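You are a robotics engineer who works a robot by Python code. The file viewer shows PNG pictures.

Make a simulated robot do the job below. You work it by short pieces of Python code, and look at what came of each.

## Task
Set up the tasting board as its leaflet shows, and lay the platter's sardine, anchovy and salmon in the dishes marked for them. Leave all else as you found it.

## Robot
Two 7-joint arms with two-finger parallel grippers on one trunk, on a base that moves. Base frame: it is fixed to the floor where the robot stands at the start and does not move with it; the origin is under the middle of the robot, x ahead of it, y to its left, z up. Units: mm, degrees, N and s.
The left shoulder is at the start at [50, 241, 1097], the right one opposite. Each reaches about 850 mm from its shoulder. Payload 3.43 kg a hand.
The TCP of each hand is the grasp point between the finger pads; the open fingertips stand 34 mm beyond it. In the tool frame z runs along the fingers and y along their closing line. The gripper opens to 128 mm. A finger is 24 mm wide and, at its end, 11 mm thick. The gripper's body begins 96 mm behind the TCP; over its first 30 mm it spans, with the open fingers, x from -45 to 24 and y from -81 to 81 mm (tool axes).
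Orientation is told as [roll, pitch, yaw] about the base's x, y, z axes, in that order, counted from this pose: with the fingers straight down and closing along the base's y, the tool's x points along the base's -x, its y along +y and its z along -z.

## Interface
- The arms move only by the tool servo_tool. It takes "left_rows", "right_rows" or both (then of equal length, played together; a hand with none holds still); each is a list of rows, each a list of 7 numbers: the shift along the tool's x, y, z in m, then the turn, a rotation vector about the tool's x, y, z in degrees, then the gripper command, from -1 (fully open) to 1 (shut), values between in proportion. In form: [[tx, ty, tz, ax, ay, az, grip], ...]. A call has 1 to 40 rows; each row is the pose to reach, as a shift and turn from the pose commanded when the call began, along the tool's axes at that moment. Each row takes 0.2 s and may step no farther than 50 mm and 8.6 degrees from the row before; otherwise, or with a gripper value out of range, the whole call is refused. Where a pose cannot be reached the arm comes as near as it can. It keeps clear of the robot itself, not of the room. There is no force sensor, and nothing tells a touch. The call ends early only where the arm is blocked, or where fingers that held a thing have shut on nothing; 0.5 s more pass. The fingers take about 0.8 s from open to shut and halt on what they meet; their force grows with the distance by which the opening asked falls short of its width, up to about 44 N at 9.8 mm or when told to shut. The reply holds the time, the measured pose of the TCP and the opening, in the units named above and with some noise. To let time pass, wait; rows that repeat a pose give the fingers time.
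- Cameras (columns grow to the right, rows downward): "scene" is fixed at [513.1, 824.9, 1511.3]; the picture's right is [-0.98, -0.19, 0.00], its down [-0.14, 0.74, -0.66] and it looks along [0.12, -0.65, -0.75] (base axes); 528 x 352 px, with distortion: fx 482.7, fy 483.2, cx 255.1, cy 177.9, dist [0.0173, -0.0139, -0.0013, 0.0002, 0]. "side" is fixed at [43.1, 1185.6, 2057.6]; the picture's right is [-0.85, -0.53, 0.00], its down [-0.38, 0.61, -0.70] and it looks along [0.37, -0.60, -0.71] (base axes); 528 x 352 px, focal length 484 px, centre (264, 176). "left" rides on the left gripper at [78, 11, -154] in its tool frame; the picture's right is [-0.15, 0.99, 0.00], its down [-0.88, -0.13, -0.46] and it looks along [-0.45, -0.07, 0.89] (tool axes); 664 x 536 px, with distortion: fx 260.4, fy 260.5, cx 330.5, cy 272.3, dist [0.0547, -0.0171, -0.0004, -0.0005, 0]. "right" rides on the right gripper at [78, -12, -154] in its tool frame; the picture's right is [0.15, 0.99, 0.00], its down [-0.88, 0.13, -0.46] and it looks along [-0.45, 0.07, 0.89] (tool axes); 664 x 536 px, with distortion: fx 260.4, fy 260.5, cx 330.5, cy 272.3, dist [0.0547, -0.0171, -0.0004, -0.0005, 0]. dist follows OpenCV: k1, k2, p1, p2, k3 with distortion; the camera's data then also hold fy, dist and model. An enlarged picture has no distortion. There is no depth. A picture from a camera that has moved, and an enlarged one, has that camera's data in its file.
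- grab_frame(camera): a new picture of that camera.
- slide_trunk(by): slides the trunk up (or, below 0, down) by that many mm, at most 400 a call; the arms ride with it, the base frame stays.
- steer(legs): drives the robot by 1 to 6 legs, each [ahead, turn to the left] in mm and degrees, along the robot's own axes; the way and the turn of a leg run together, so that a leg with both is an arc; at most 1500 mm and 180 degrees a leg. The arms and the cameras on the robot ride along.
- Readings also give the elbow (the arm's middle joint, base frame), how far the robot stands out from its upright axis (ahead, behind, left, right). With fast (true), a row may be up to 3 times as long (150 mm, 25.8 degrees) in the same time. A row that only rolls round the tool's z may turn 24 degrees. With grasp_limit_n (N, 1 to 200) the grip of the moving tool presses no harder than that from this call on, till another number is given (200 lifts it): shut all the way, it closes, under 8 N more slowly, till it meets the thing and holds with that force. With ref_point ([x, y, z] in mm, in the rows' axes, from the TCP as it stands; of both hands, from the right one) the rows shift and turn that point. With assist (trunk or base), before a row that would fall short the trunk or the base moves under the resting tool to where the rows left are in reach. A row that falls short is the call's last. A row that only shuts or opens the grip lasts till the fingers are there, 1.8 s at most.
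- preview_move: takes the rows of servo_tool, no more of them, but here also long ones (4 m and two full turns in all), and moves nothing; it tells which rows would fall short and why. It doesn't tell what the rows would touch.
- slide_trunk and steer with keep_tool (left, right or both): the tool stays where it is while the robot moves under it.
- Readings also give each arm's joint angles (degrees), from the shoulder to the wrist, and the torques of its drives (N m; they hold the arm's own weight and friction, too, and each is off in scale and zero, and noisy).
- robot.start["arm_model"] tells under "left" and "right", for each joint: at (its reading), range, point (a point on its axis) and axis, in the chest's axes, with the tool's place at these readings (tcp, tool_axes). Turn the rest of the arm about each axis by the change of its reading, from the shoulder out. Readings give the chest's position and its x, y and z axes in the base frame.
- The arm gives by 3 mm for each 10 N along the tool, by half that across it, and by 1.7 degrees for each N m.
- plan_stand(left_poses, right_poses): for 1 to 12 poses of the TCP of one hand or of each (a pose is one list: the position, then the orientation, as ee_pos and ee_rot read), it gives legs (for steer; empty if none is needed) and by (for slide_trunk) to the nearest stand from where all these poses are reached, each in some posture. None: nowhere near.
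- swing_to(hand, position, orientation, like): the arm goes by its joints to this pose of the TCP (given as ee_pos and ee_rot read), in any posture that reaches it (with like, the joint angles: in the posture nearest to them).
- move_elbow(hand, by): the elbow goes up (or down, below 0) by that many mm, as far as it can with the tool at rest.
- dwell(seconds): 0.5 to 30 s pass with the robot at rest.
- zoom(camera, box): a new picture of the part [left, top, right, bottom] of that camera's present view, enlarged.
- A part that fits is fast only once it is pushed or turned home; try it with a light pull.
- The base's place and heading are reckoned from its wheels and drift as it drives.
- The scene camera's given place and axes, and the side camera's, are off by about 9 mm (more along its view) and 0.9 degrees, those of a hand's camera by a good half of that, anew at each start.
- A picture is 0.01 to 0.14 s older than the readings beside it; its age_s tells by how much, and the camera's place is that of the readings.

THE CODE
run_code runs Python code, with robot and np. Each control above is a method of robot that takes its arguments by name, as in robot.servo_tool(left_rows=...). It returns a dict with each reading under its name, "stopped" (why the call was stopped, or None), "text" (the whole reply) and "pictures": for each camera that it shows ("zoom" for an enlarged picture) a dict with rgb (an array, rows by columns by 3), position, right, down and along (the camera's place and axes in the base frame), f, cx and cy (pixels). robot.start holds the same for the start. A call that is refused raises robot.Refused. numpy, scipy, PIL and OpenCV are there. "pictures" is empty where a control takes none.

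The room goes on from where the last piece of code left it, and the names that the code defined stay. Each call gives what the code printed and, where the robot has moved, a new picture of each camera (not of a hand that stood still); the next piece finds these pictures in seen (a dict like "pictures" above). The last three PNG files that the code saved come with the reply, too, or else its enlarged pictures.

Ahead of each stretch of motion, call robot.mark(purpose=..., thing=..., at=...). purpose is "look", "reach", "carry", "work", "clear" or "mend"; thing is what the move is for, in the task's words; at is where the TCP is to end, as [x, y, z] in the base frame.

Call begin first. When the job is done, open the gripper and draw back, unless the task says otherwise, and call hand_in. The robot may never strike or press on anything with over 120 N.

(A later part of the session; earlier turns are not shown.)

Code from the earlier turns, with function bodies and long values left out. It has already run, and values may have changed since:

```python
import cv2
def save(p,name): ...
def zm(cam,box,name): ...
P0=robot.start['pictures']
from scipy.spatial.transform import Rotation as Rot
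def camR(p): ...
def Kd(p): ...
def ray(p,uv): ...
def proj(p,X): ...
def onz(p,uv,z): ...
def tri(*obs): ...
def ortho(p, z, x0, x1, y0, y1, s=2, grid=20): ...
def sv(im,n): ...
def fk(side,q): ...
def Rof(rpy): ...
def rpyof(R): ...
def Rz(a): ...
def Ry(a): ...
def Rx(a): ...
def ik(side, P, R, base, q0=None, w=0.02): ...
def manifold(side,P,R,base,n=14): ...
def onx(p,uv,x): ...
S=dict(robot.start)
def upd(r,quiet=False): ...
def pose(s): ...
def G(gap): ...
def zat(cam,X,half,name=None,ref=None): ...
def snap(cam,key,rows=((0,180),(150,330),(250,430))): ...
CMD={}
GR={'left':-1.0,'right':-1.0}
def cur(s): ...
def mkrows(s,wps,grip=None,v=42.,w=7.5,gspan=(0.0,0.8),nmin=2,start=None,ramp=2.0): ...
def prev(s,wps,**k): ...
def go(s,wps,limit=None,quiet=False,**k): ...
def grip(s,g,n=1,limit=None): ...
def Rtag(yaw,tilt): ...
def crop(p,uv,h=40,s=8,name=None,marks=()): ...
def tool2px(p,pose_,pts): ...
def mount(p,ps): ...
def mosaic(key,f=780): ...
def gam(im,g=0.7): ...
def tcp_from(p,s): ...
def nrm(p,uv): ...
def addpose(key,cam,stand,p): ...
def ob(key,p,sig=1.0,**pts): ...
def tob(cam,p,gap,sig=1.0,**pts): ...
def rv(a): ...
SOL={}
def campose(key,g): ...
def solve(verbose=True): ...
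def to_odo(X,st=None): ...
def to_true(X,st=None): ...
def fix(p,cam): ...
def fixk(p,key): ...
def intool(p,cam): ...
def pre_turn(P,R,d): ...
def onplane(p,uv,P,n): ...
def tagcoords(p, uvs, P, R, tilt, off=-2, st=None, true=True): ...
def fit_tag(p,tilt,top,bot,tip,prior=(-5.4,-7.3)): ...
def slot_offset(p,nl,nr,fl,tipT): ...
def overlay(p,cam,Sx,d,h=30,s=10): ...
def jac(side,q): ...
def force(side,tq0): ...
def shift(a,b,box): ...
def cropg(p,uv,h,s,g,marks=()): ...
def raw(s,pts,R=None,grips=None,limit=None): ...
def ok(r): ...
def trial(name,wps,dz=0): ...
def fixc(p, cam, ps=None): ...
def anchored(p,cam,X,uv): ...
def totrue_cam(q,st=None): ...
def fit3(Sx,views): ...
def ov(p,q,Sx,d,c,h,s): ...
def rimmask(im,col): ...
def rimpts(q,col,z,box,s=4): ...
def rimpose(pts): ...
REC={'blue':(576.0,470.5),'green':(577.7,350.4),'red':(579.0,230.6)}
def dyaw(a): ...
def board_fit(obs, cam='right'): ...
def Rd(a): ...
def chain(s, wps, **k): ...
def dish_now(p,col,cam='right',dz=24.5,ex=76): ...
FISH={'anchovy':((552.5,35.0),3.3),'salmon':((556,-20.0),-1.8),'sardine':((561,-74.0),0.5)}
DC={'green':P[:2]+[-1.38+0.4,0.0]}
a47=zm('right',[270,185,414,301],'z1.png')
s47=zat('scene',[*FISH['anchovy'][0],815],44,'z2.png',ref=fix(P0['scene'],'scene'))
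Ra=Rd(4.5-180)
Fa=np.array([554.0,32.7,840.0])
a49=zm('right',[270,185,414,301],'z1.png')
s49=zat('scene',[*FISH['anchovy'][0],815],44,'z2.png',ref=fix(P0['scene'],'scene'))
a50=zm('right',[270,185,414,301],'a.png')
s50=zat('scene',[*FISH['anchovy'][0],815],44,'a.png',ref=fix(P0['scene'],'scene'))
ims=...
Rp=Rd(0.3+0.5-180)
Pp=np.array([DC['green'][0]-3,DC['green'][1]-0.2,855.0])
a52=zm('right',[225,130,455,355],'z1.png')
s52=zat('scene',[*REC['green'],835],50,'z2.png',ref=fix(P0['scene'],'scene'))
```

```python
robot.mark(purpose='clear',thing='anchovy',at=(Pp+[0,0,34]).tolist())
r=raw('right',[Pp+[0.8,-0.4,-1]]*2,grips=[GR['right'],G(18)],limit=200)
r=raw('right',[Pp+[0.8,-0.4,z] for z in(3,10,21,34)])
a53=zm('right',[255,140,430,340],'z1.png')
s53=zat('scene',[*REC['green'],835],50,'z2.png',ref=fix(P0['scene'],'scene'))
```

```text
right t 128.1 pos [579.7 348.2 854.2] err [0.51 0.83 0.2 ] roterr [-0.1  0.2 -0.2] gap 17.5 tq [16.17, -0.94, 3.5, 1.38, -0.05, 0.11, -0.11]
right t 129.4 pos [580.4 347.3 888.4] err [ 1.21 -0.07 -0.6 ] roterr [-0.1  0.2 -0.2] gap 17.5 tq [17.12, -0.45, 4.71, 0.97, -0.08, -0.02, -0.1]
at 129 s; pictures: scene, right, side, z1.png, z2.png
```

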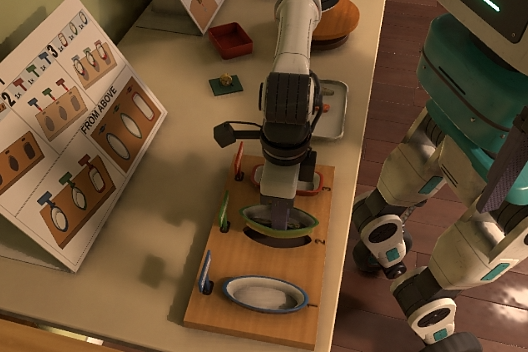

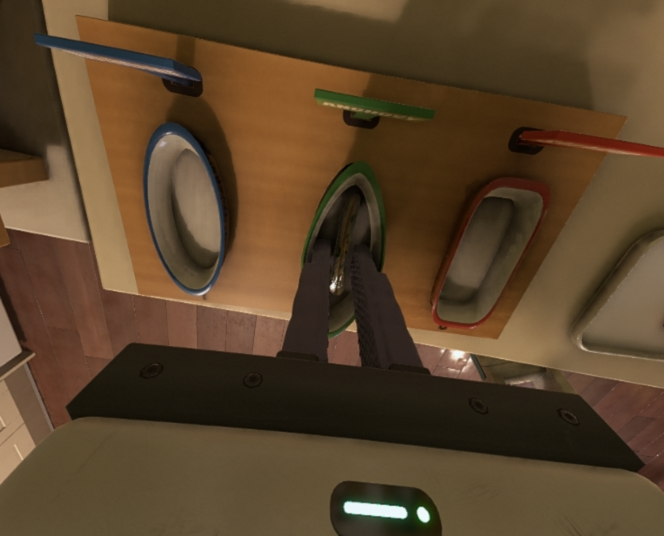

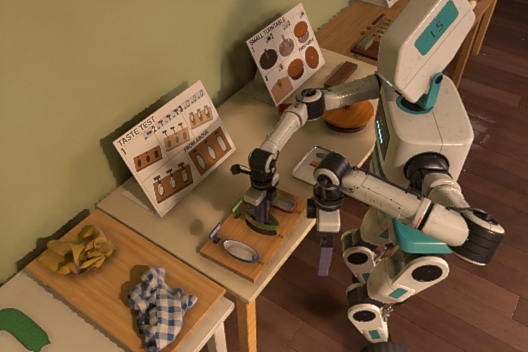

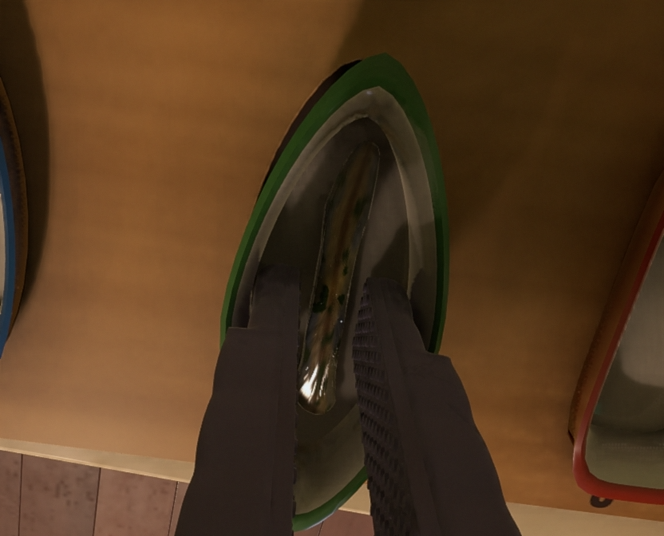

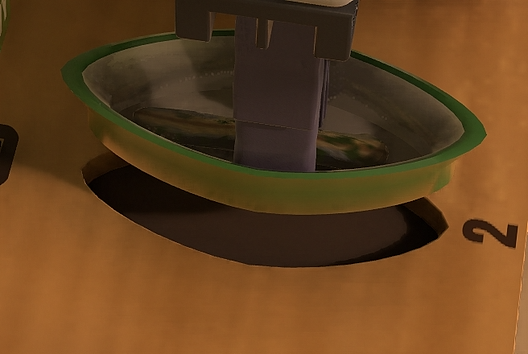

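```python
a54=zm('right',[225,130,455,355],'z1.png')
P,R=cur('right')
o1=ortho(fixc(a52,'right',(Pp,Rp)),840.5,505,660,310,390,s=5,grid=10); o2=ortho(fixc(a54,'right'),P[2]-14,505,660,310,390,s=5,grid=10)
o3=ortho(fixk(s52,'scene'),840,505,660,310,390,s=5,grid=10); o4=ortho(fixk(s53,'scene'),874,505,660,310,390,s=5,grid=10)
sv(gam(np.hstack([o1,o2,o3,o4]),0.7),'z2.png')
```

```text
at 129 s; pictures: z1.png, z2.png
```

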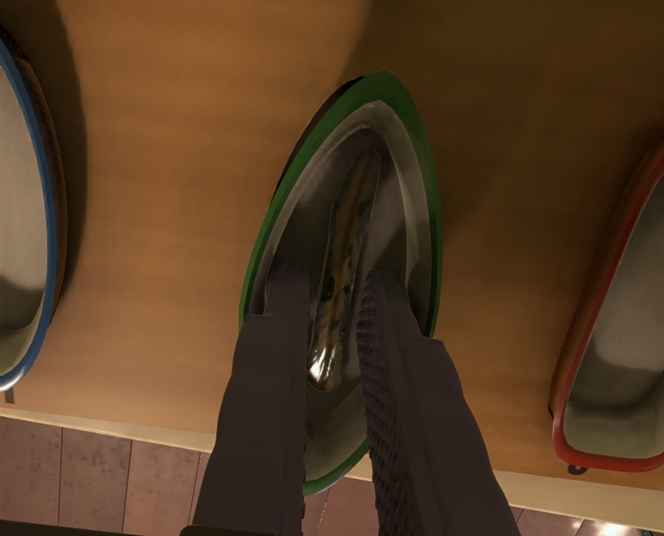

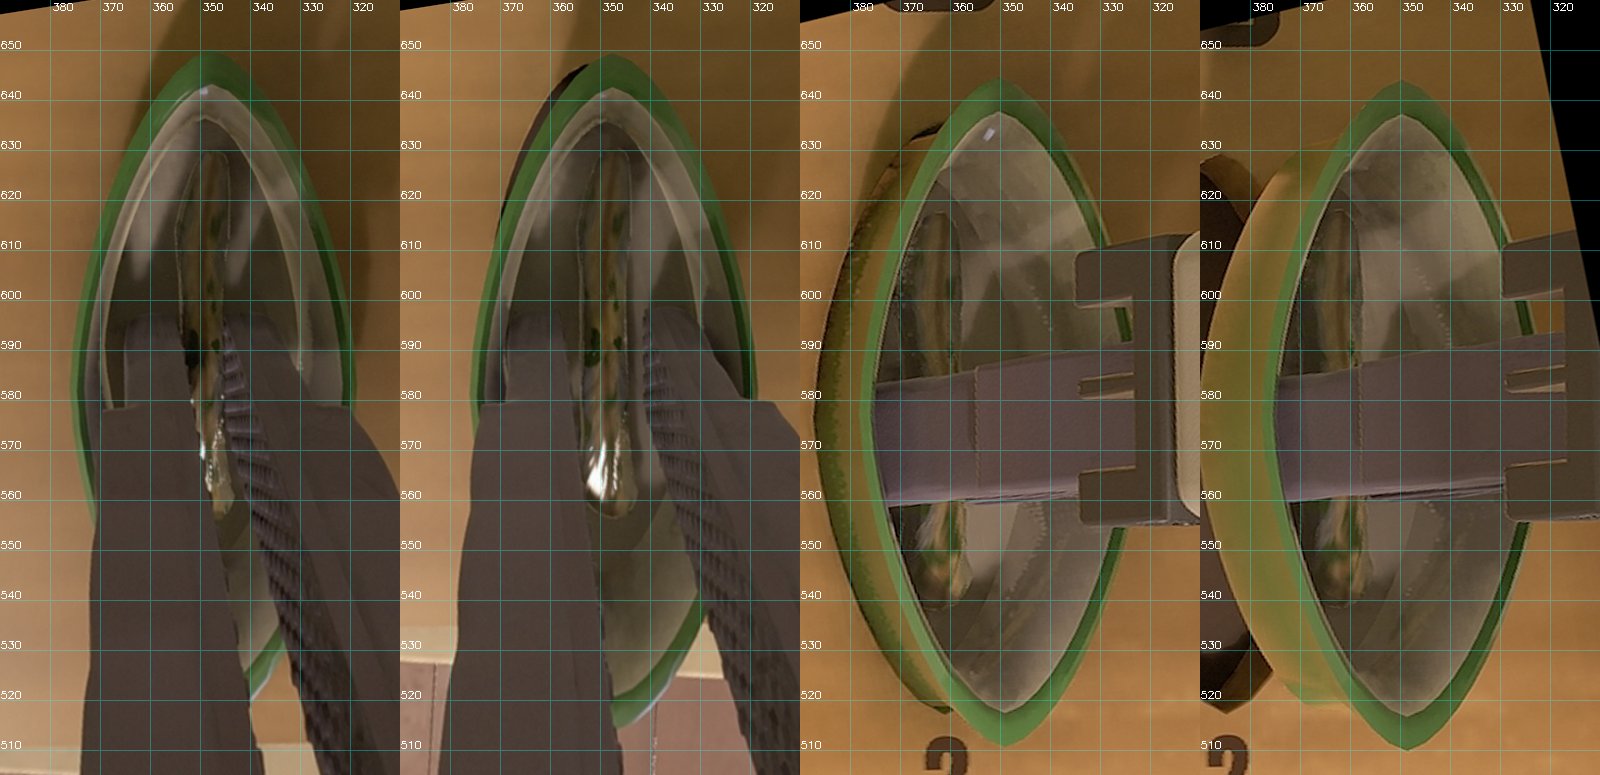

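```python
tq0=list(S['right_joint torques'])
robot.mark(purpose='mend',thing='green pointed dish',at=(Pp+[0.8,-0.2,-1]).tolist())
r=raw('right',[Pp+[1.0,-0.1,z] for z in(28,20,13,8,3,-2,-4.5,-2)]); print('F',force('right',tq0))
s55=zat('scene',[*REC['green'],835],50,'z1.png',ref=fix(P0['scene'],'scene'))
sh=[shift(s52,s55,b) for b in((55,115,130,175),(425,165,480,220))]; print(sh)
if max(abs(s_[1]) for s_ in sh)<3.5:
    r=grip('right',G(14.3))
    robot.mark(purpose='clear',thing='anchovy',at=(Pp+[0,0,34]).tolist())
    r=raw('right',[Pp+[1.0,-0.1,z] for z in(1,6,13)])
    a56=zm('right',[255,140,430,340],'z2.png')
    s56=zat('scene',[*REC['green'],835],50,'z3.png',ref=fix(P0['scene'],'scene'))
    print([shift(s55,s56,b) for b in((55,115,130,175),(425,165,480,220),(325,190,385,222))])
```

```text
right t 131.1 pos [580.5 348.3 852.6] err [ 1.11  0.63 -0.4 ] roterr [-0.1  0.3 -0.2] gap 17.5 tq [15.4, -0.71, 3.15, 1.54, 0.01, -0.26, 0.0]
F [-0.89  0.1  -4.09]
[(-0.75, -0.54, 0.84), (-0.88, -0.02, 0.98)]
right gap 14.3 pos [580.3, 348.2, 852.3] [0.1, -0.2, -179.4] stopped None tq [15.25, -0.17, 3.03, 1.51, -0.09, -0.4, -0.02]
right t 132.7 pos [579.3 347.6 866.5] err [-0.09 -0.07 -1.5 ] roterr [-0.1  0.2  0. ] gap 14.4 tq [16.65, 0.07, 3.56, 1.16, -0.08, -0.13, 0.0]
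[(0.03, 0.03, 0.89), (0.04, -0.07, 0.99), (-0.04, 0.02, 0.99)]
at 133 s; pictures: scene, right, side, z1.png, z2.png, z3.png
```

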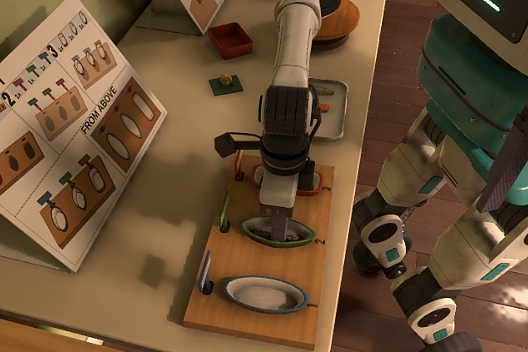

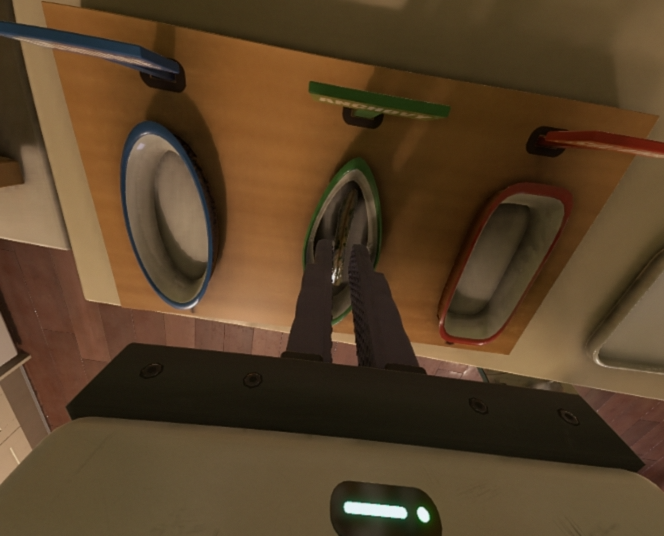

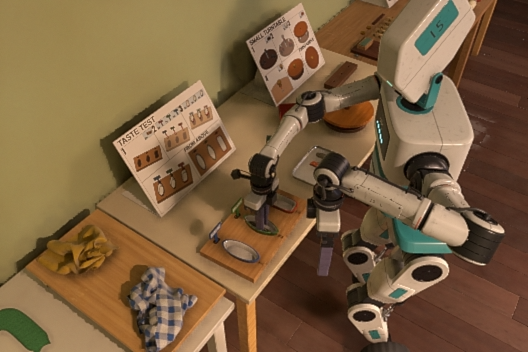

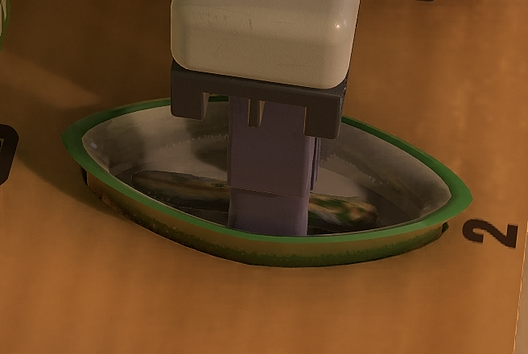

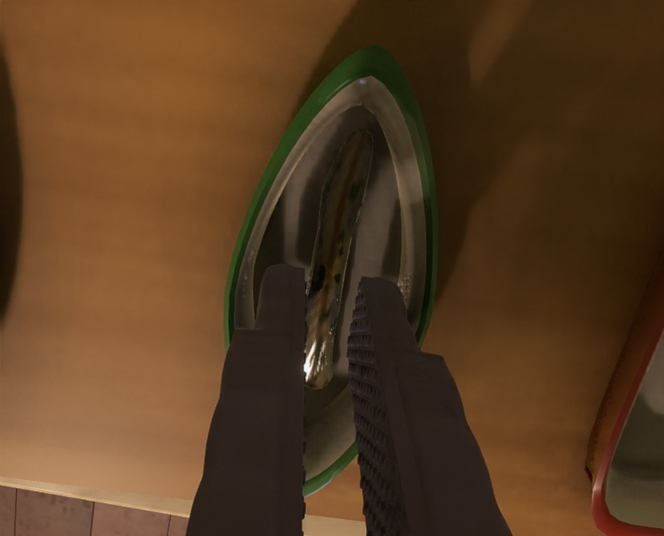

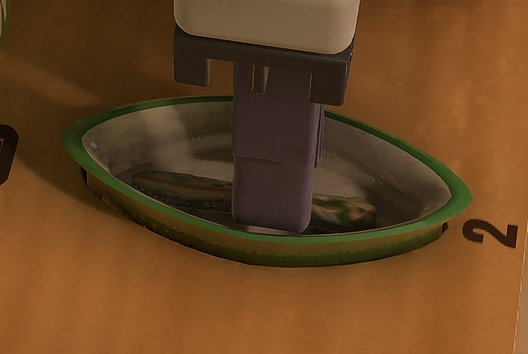

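```python
P,R=cur('right'); Fs=np.array([559.0,-22.1,841.5]); Rsal=Rd(-2.1-180)
robot.mark(purpose='reach',thing='salmon',at=Fs.tolist())
r=go('right',[(P+[0,0,20],R),((574,240,903),R),((560,10,892),Rsal),(Fs+[0,0,16],Rsal)],grip=G(32),gspan=(0.3,0.7))
a57=zm('right',[270,170,470,332],'z1.png'); print(tcp_from(a57,'right')[0],cur('right')[0]); ps57=cur('right')
sv(gam(ortho(fixc(a57,'right'),812,505,605,-100,10,s=6,grid=10),0.8),'z2.png')
s57=zat('scene',[*REC['green'],835],50,'z3.png',ref=fix(P0['scene'],'scene'))
```

```text
right 12 rows; t 135.5 pos [560.1 -22.  857.1] err [ 1.1  0.1 -0.4] rot [0.2, 0.2, 177.9] roterr [-0.21 -0.19 -0.  ] gap 30.0 
 q [70.7, 59.2, -88.5, 138.1, -107.9, 87.5, 110.2] tq [8.88, 2.45, 3.69, 2.09, -0.07, -0.06, -0.02] chest [204.5, 18.2, 1169.9] base [203.6, 18.1, 28.9]
[558.94 -23.8  855.47] [559.  -22.1 857.5]
at 136 s; pictures: scene, right, side, z1.png, z2.png, z3.png
```

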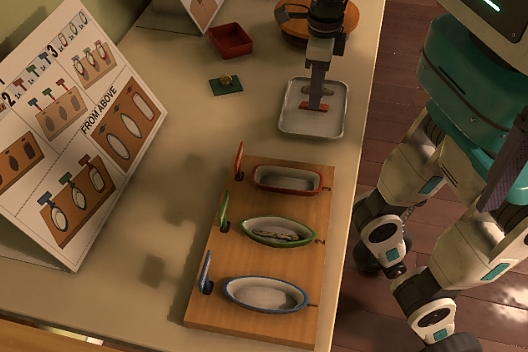

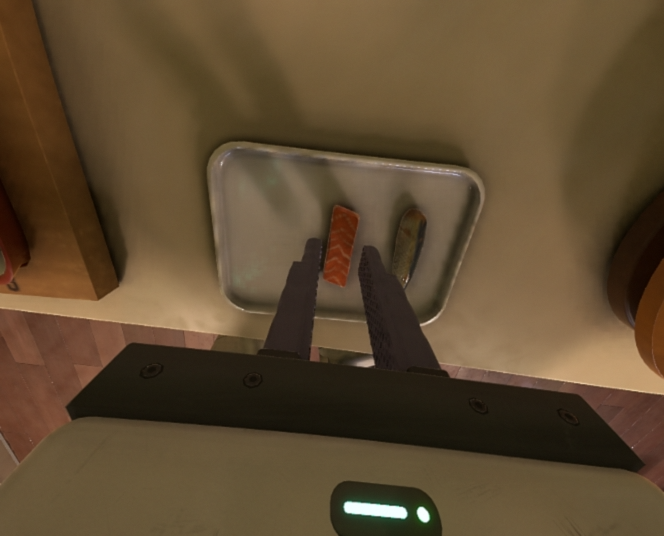

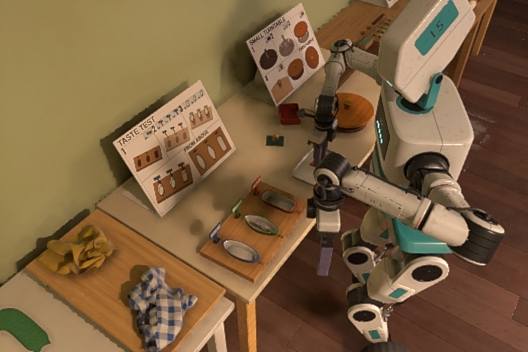

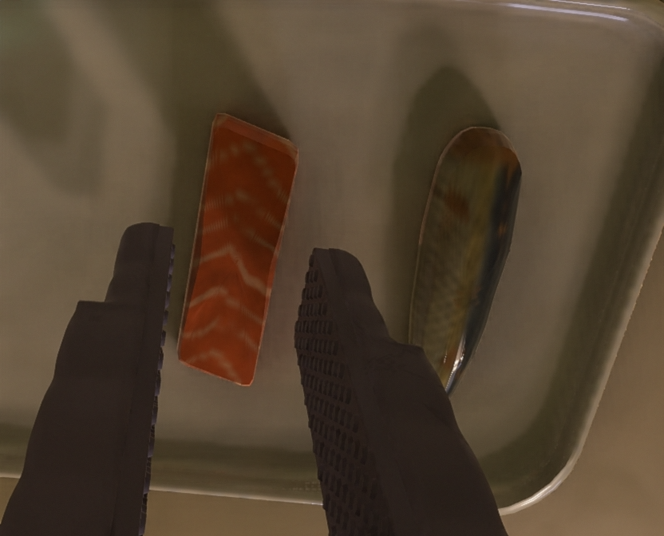

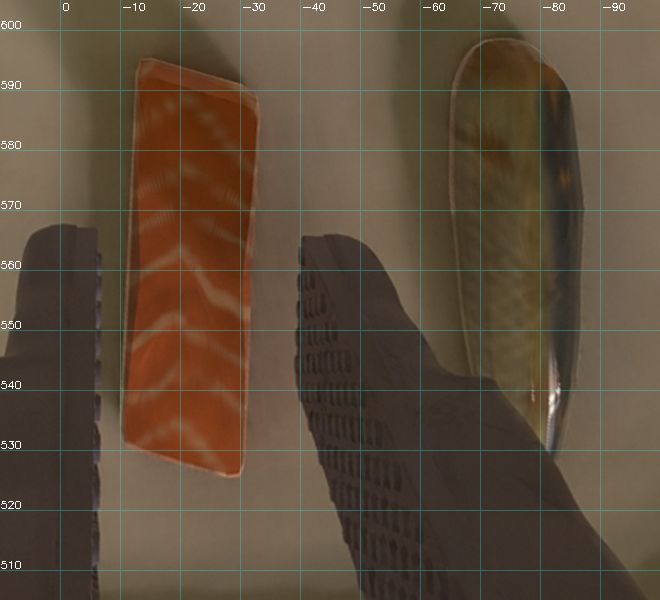

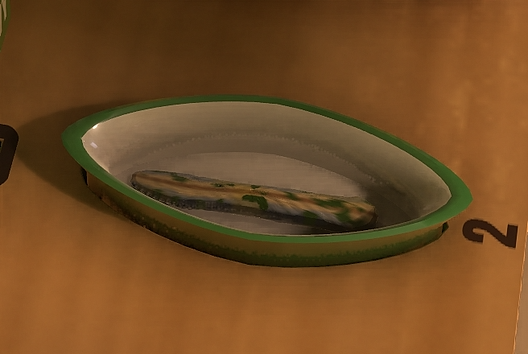

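```python
Fs=np.array([559.5,-21.4,840.5])
robot.mark(purpose='reach',thing='salmon',at=Fs.tolist())
r=go('right',[(Fs,Rsal)],v=11)
r=grip('right',G(16))
a58=zm('right',[270,185,414,301],'z1.png')
robot.mark(purpose='carry',thing='salmon',at=[584,228,856])
r=raw('right',[Fs+[0,0,z] for z in(3,8,14)])
a59=zm('right',[270,185,414,301],'z2.png')
s59=zat('scene',[*FISH['salmon'][0],815],44,'z3.png',ref=fix(P0['scene'],'scene'))
```

```text
right 3 rows; t 136.6 pos [559.7 -21.6 840.8] err [ 0.2 -0.2  0.3] rot [0.3, 0.1, 177.9] roterr [-0.3  -0.09 -0.  ] gap 30.0 
 q [70.4, 58.6, -91.7, 136.8, -110.5, 85.2, 110.2] tq [9.46, 3.08, 2.93, 2.25, -0.15, -0.25, -0.02] chest [204.5, 18.2, 1169.8] base [203.6, 18.1, 28.9]
right gap 14.2 pos [559.7, -21.6, 841.1] [0.3, 0.1, 177.9] stopped None tq [9.35, 2.31, 3.03, 2.33, -0.11, -0.12, -0.07]
right t 139.0 pos [559.8 -21.  853.8] err [ 0.3  0.4 -0.7] roterr [-0.21 -0.19 -0.  ] gap 16.4 tq [9.2, 2.4, 2.93, 1.99, -0.14, -0.16, -0.01]
at 139 s; pictures: scene, right, side, z1.png, z2.png, z3.png
```

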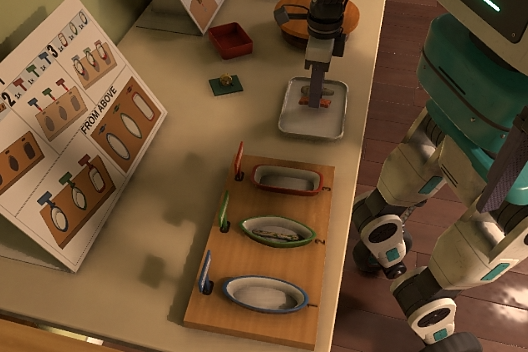

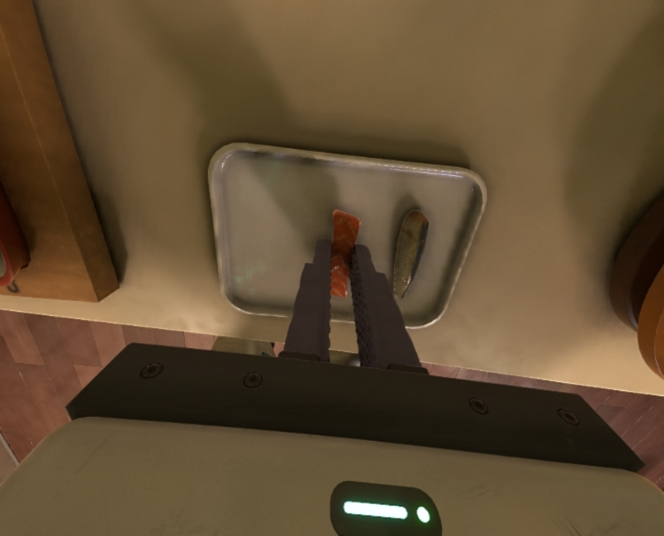

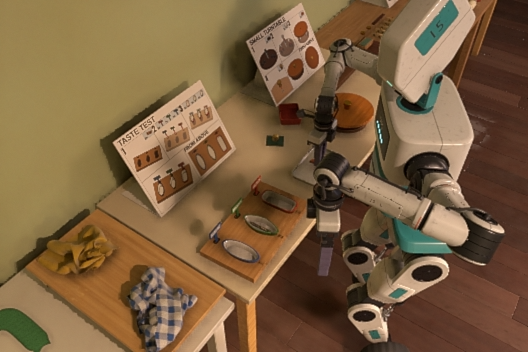

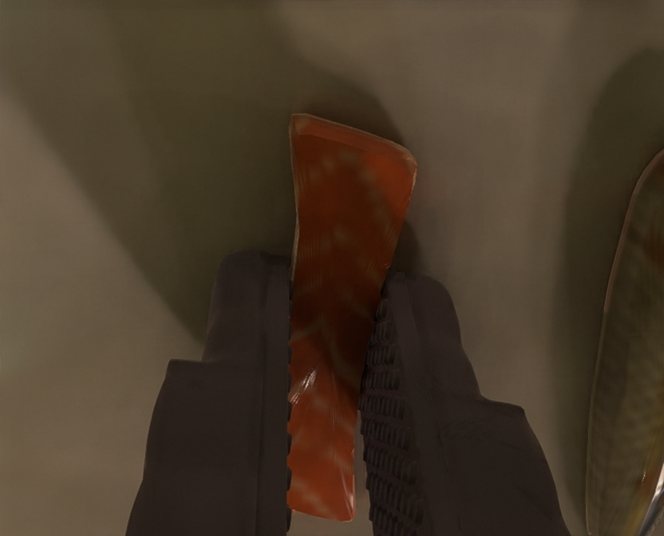

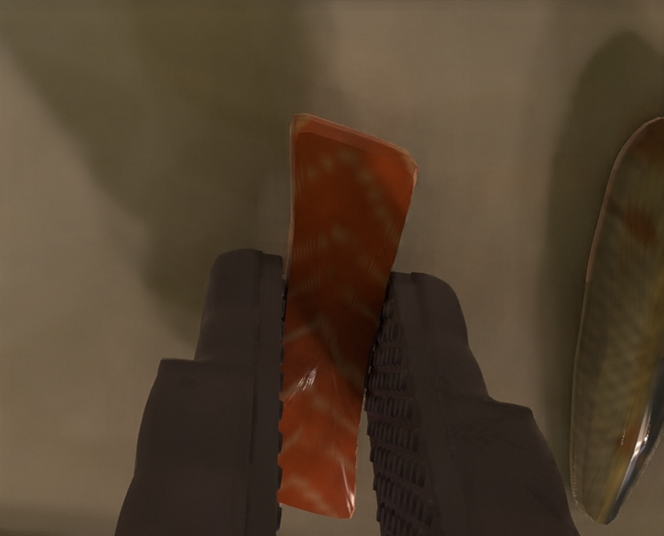

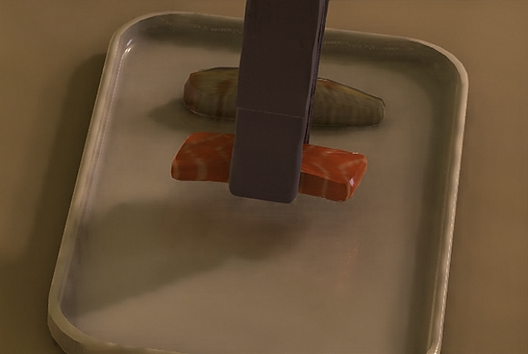

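```python
Rp=Rd(0.4-180); Pq=np.array([582.5,227.8,884.0])
robot.mark(purpose='carry',thing='salmon',at=[582.5,227.8,856])
r=go('right',[((561,0,888),Rsal),((572,120,900),Rd(-181)),(Pq+[-1,-16,10],Rp),(Pq,Rp)],v=30,ramp=3)
a60=zm('right',[225,130,455,355],'z1.png'); print(tcp_from(a60,'right')[0],cur('right')[0])
o=ortho(fixc(a60,'right'),841,505,660,188,268,s=6,grid=10); sv(gam(o,0.7),'z2.png')
c60,_=dish_now(a60,'red',ex=71,dz=43)
s60=zat('scene',[*REC['red'],835],50,'z3.png',ref=fix(P0['scene'],'scene'))
```

```text
right 12 rows; t 141.8 pos [581.9 228.2 883.4] err [-0.6  0.4 -0.6] rot [0.2, 0.0, -179.6] roterr [-0.2 -0.  -0. ] gap 16.4 
 q [79.5, 12.2, -86.6, 90.8, -100.2, 91.5, 106.7] tq [15.1, 0.56, 5.21, 1.71, -0.19, -0.25, 0.0] chest [205.0, 18.1, 1169.6] base [203.6, 18.0, 28.9]
[580.88 228.89 882.65] [582.5 227.8 884. ]
dish [ 8.12 -0.6 ] 4.733043726046546 [135.57  59.35]
at 142 s; pictures: scene, right, side, z1.png, z2.png, z3.png
```

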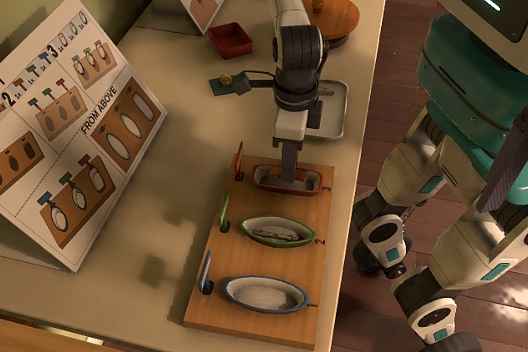

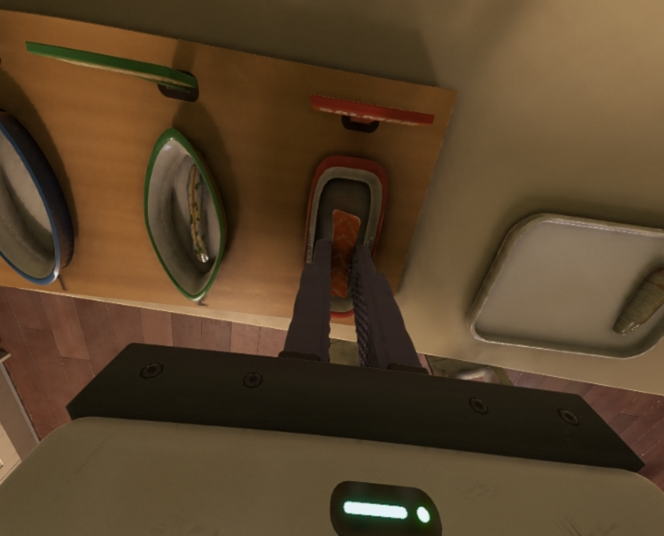

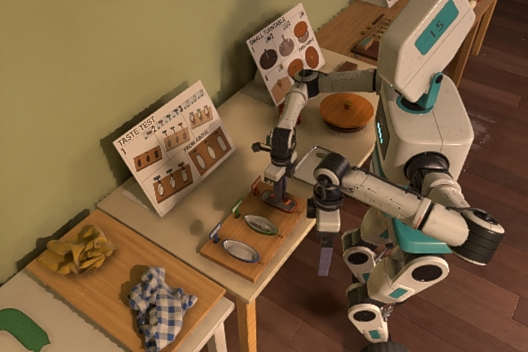

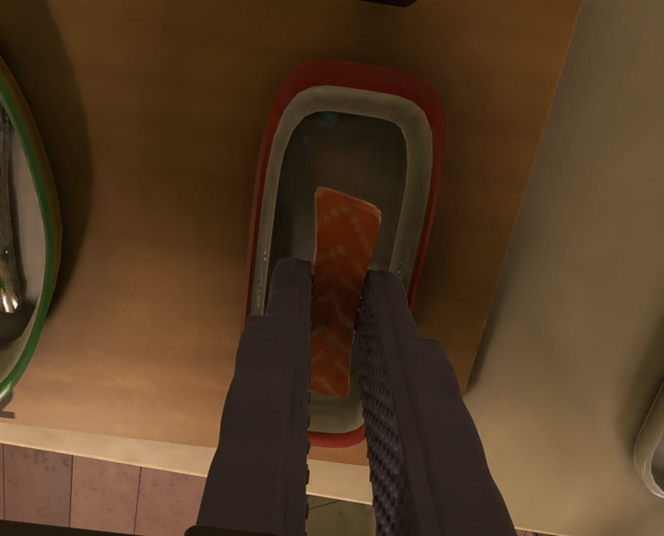

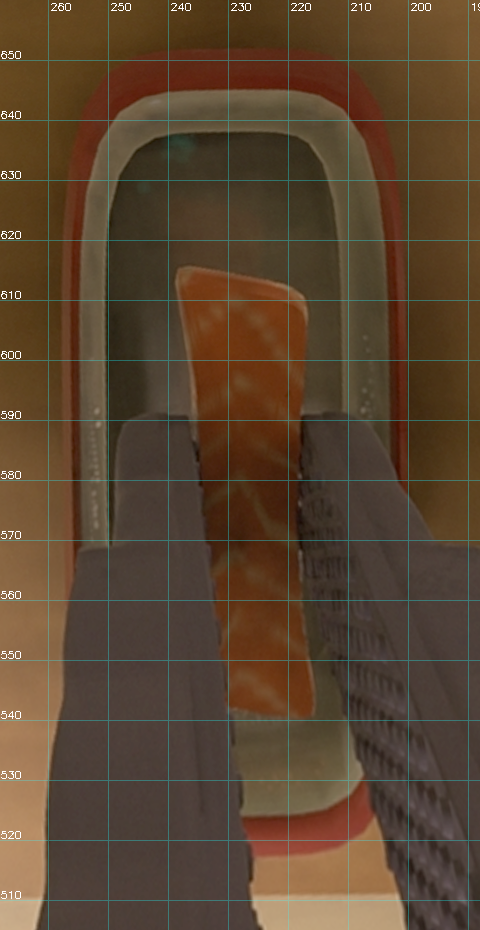

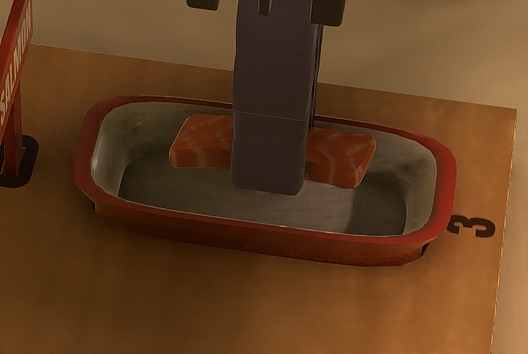

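```python
Pq=np.array([584.0,229.0,857.0]); tq0=list(S['right_joint torques'])
robot.mark(purpose='carry',thing='salmon',at=Pq.tolist())
r=go('right',[(Pq+[0,0,18],Rp),(Pq,Rp)],v=12); print('F',force('right',tq0))
robot.mark(purpose='clear',thing='salmon',at=(Pq+[0,0,34]).tolist())
r=grip('right',G(19.7))
s61=zat('scene',[*REC['red'],835],50,'z1.png',ref=fix(P0['scene'],'scene'))
r=raw('right',[Pq+[0,0,z] for z in(2,6,10)])
a62=zm('right',[255,140,430,340],'z2.png')
s62=zat('scene',[*REC['red'],835],50,'z3.png',ref=fix(P0['scene'],'scene'))
print([shift(s60,s62,b) for b in((65,110,130,200),(410,150,465,240))],shift(s61,s62,(165,165,220,205)))
```

```text
right 4 rows; t 143.0 pos [583.6 228.6 857.1] err [-0.4 -0.4  0.1] rot [0.1, 0.0, -179.5] roterr [-0.1 -0.   0.1] gap 16.4 
 q [77.1, 12.2, -88.4, 89.6, -102.6, 88.9, 105.9] tq [15.78, 0.48, 4.8, 2.05, -0.14, -0.24, -0.01] chest [205.0, 18.0, 1169.6] base [203.6, 18.0, 28.9]
F [-0.23 -0.83  1.19]
right gap 19.3 pos [583.6, 228.6, 857.0] [0.1, 0.0, -179.5] stopped None tq [15.46, 0.08, 4.89, 1.51, -0.11, -0.09, -0.08]
right t 144.7 pos [584.9 229.4 866.6] err [ 0.9  0.4 -0.4] roterr [-0.1 -0.   0.1] gap 19.3 tq [15.23, 0.92, 5.41, 1.8, -0.09, -0.1, -0.1]
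[(-0.02, -0.03, 0.99), (0.0, 0.0, 0.99)] (-0.15, 0.78, 0.93)
at 145 s; pictures: scene, right, side, z1.png, z2.png, z3.png
```

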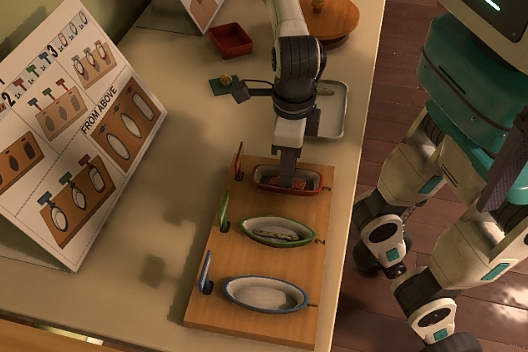

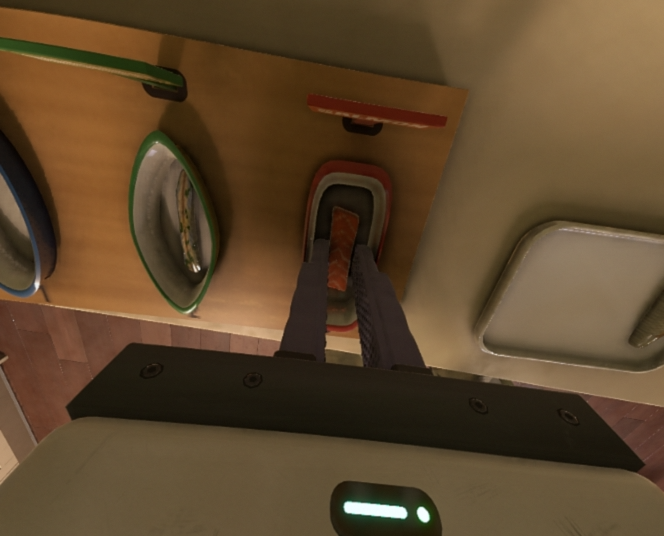

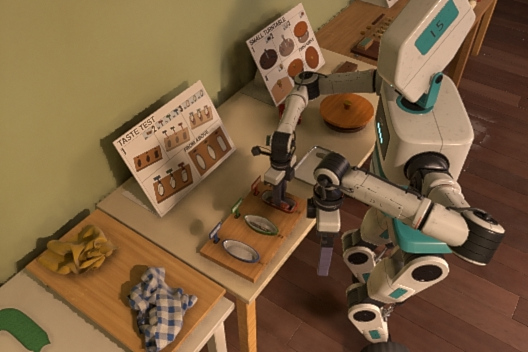

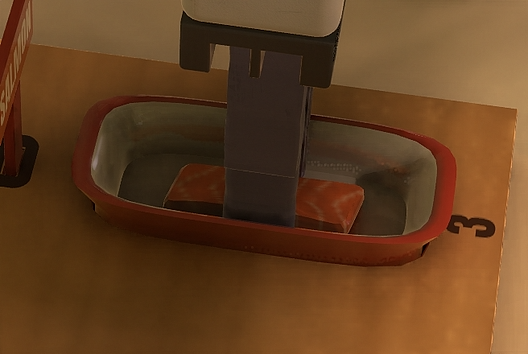

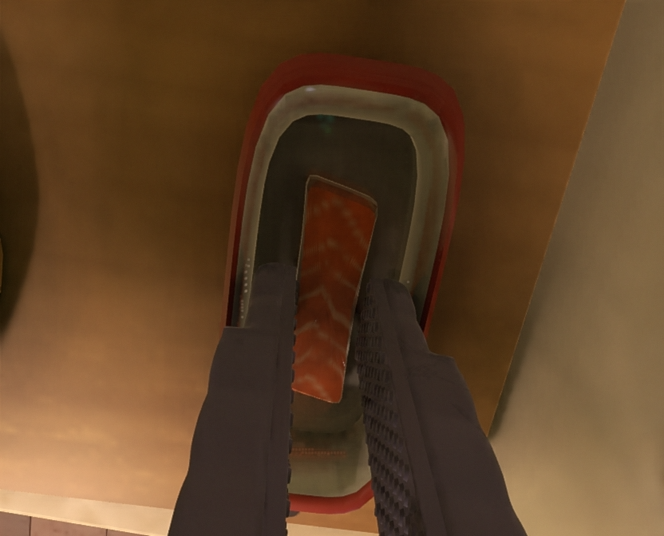

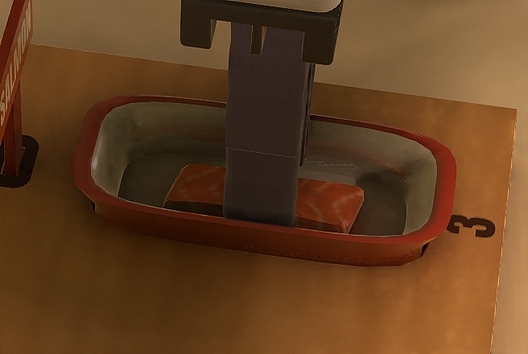

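```python
P,R=cur('right'); Fd=np.array([565.0,-75.3,841.5]); Rsd=Rd(0.5-180)
wps=[(P+[0,0,20],R),((583,130,900),R),((574,-45,884),Rsd),(Fd+[0,0,24],Rsd)]
r=prev('right',wps+[(Fd,Rsd),(Fd+[0,0,14],Rsd),((580,-60,885),Rsd)],grip=G(32),gspan=(0.3,0.7))
if ok(r):
    robot.mark(purpose='reach',thing='sardine',at=Fd.tolist())
    r=go('right',wps,grip=G(32),gspan=(0.3,0.7))
    a63=zm('right',[260,175,420,305],'z1.png'); print(tcp_from(a63,'right')[0],cur('right')[0])
    sv(gam(ortho(fixc(a63,'right'),813,510,610,-110,-40,s=7,grid=10),0.7),'z2.png')
    s63=zat('scene',[*REC['red'],835],50,'z3.png',ref=fix(P0['scene'],'scene'))
```

```text
12 every row is in reach
right 10 rows; t 147.2 pos [567.1 -78.2 865.7] err [ 2.1 -2.9  0.2] rot [0.1, -0.1, -179.6] roterr [-0.1  0.1 -0.1] gap 31.5 
 q [69.3, 73.2, -86.7, 142.8, -106.7, 84.8, 98.6] tq [6.83, 3.46, 3.01, 2.09, -0.13, -0.28, -0.1] chest [205.0, 18.1, 1169.6] base [203.6, 18.1, 28.9]
[564.52 -77.02 864.71] [565.  -75.3 865.5]
at 147 s; pictures: scene, right, side, z1.png, z2.png, z3.png
```

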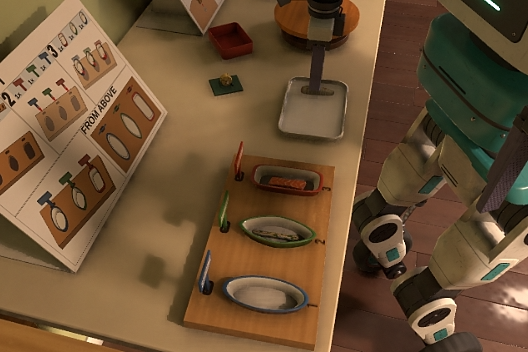

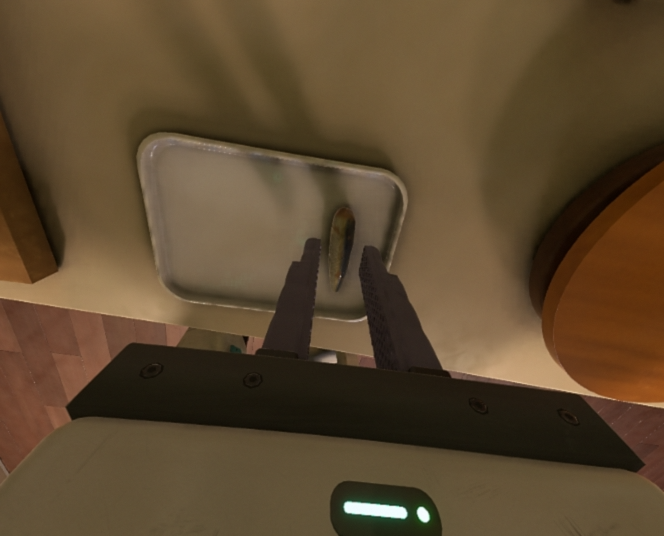

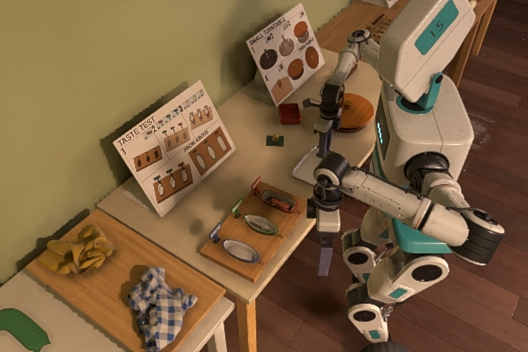

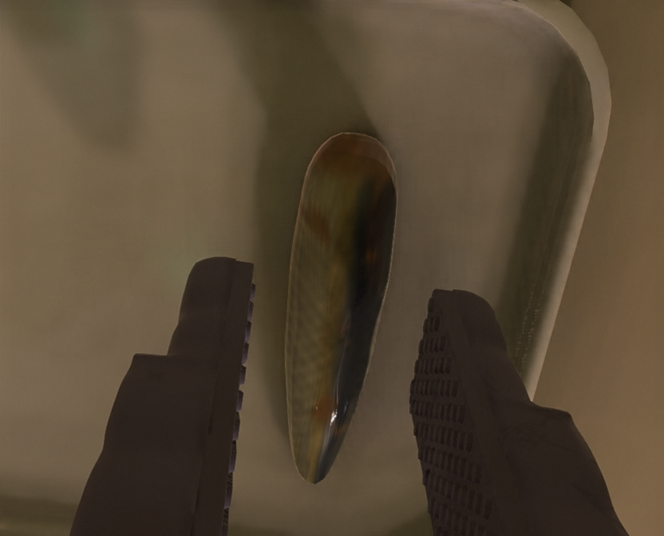

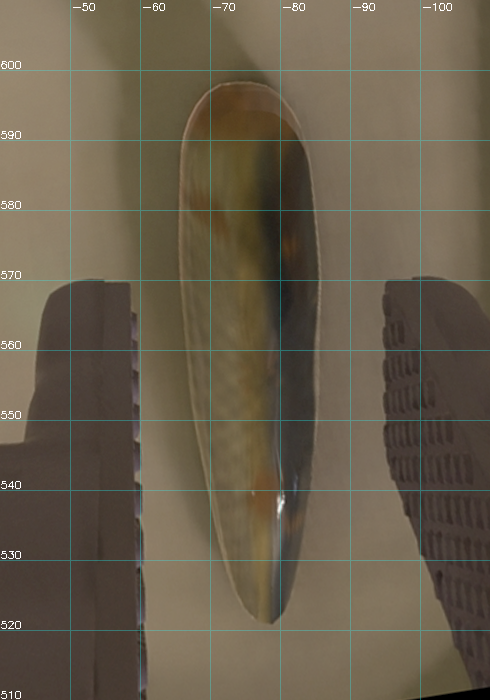

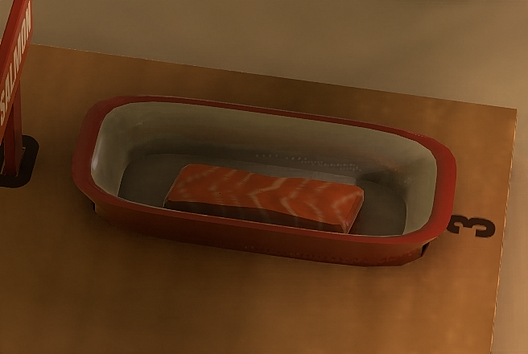

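```python
Fd=np.array([563.5,-75.8,842.0]); Rsd=Rd(2.7-180)
robot.mark(purpose='reach',thing='sardine',at=Fd.tolist())
r=go('right',[(Fd,Rsd)],v=13,grip=G(27.5),gspan=(0.0,0.3))
r=grip('right',G(15.3))
robot.mark(purpose='carry',thing='sardine',at=[584,467,858])
r=raw('right',[Fd+[0,0,z] for z in(3,8,14)])
a64=zm('right',[270,185,414,301],'z1.png')
s64=zat('scene',[*FISH['sardine'][0],820],44,'z2.png',ref=fix(P0['scene'],'scene'))
```

```text
right 4 rows; t 148.3 pos [562.8 -77.6 841.2] err [-0.7 -1.8 -0.8] rot [0.1, -0.3, -177.3] roterr [-0.11  0.29  0.  ] gap 28.6 
 q [66.0, 72.1, -89.0, 141.4, -111.7, 82.4, 97.0] tq [6.99, 3.14, 3.26, 2.38, -0.15, -0.17, 0.0] chest [205.0, 18.1, 1169.6] base [203.6, 18.1, 28.9]
right gap 16.0 pos [562.7, -77.5, 841.3] [0.1, -0.2, -177.3] stopped None tq [7.05, 3.07, 3.27, 2.32, -0.07, -0.21, -0.05]
right t 150.0 pos [563.7 -75.7 855.9] err [ 0.2  0.1 -0.1] roterr [-0.11  0.29  0.  ] gap 15.9 tq [7.44, 3.84, 3.22, 2.19, -0.06, -0.1, -0.08]
at 150 s; pictures: scene, right, side, z1.png, z2.png
```

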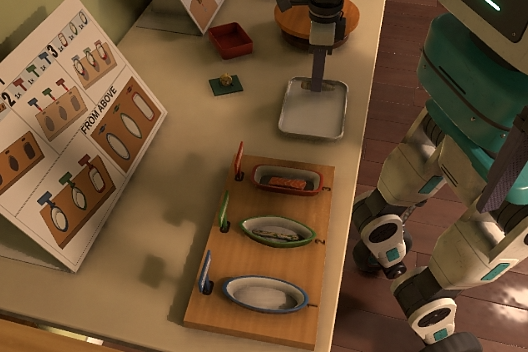

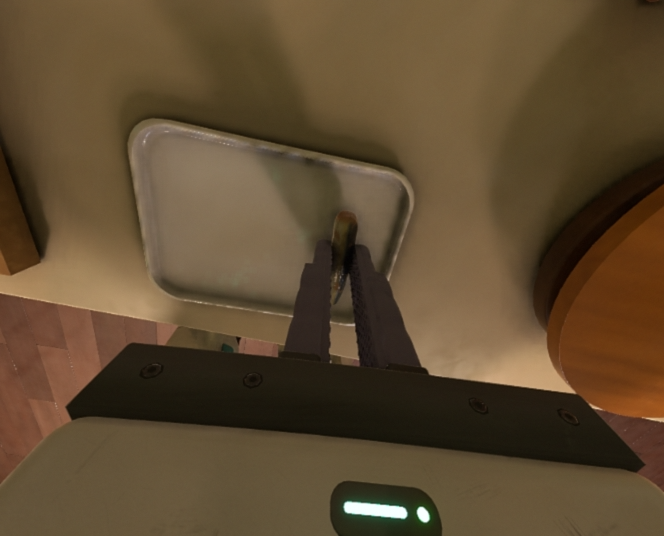

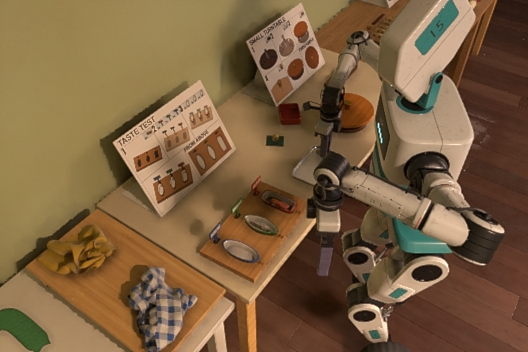

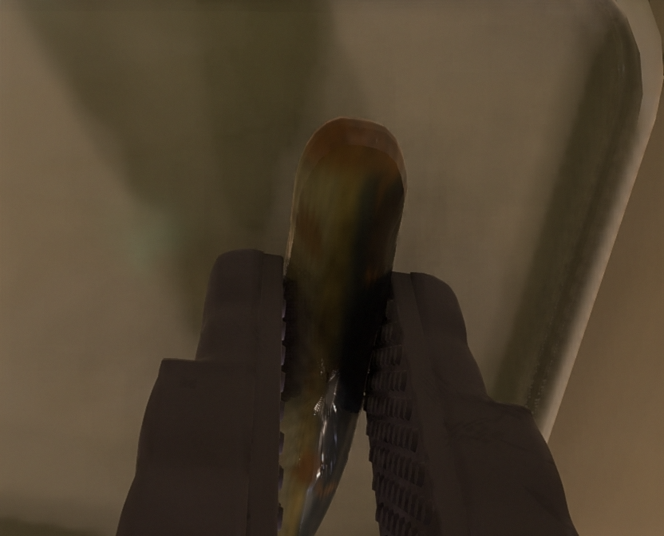

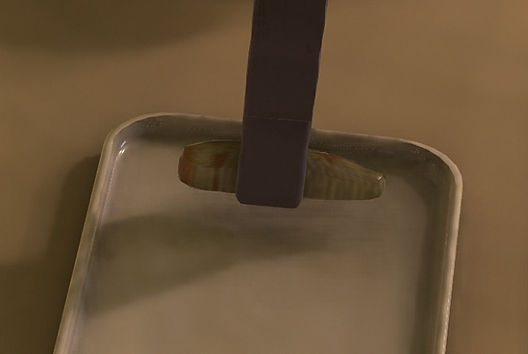

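```python
robot.mark(purpose='carry',thing='sardine',at=[584,467,858])
r=go('right',[((585,-58,892),Rd(-186))],v=28)
r=upd(robot.steer(legs=[[0,24]])); CMD.clear(); STAND=5; SOL['st5']=(SOL['st2']+SOL['st3'])/2
a65=zm('right',[270,185,414,301],'z1.png'); print('fish in hand',shift(a64,a65,(295,125,405,260)))
Pt,Rt=tcp_from(a65,'right'); Pm,Rm=pose('right'); CMD['right']=((Pt+Pm)/2,Rot.from_matrix([Rt,Rm]).mean().as_matrix())
Pb=to_odo([*REC['blue'],886]); Rpb=Rd(dyaw(0.7)-180)
wps=[((582,240,905),Rd(-172)),(Pb+[0,-22,14],Rpb),(Pb,Rpb)]
r=prev('right',wps+[(Pb-[0,0,30],Rpb)],v=30,ramp=3)
```

```text
right 4 rows; t 151.3 pos [584.5 -59.2 892.8] err [-0.5 -1.2  0.8] rot [0.1, -0.1, 174.2] roterr [-0.09  0.11  0.2 ] gap 15.9 
 q [75.5, 69.4, -84.7, 139.1, -99.4, 88.5, 104.3] tq [8.49, 2.98, 3.45, 1.26, -0.05, -0.16, -0.12] chest [203.8, 18.3, 1171.2] base [203.6, 18.0, 28.9]
stopped: None t 153.2 base [207.7, 18.2, 53.2] chest [203.7, 18.3, 1171.2]
right [583.7, 104.8, 892.8] [0.1, 0.0, -161.6] 15.9 [75.5, 69.5, -84.7, 139.2, -99.5, 88.5, 104.3]
left [96.1, 510.6, 1122.3] [0.0, 0.0, 53.1] 128.1 [3.8, 117.8, 16.2, 114.4, 123.7, -95.1, 29.1]
fish in hand (-0.69, -2.09, 0.89)
16 every row is in reach
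at 153 s; pictures: scene, right, left, side, z1.png
```

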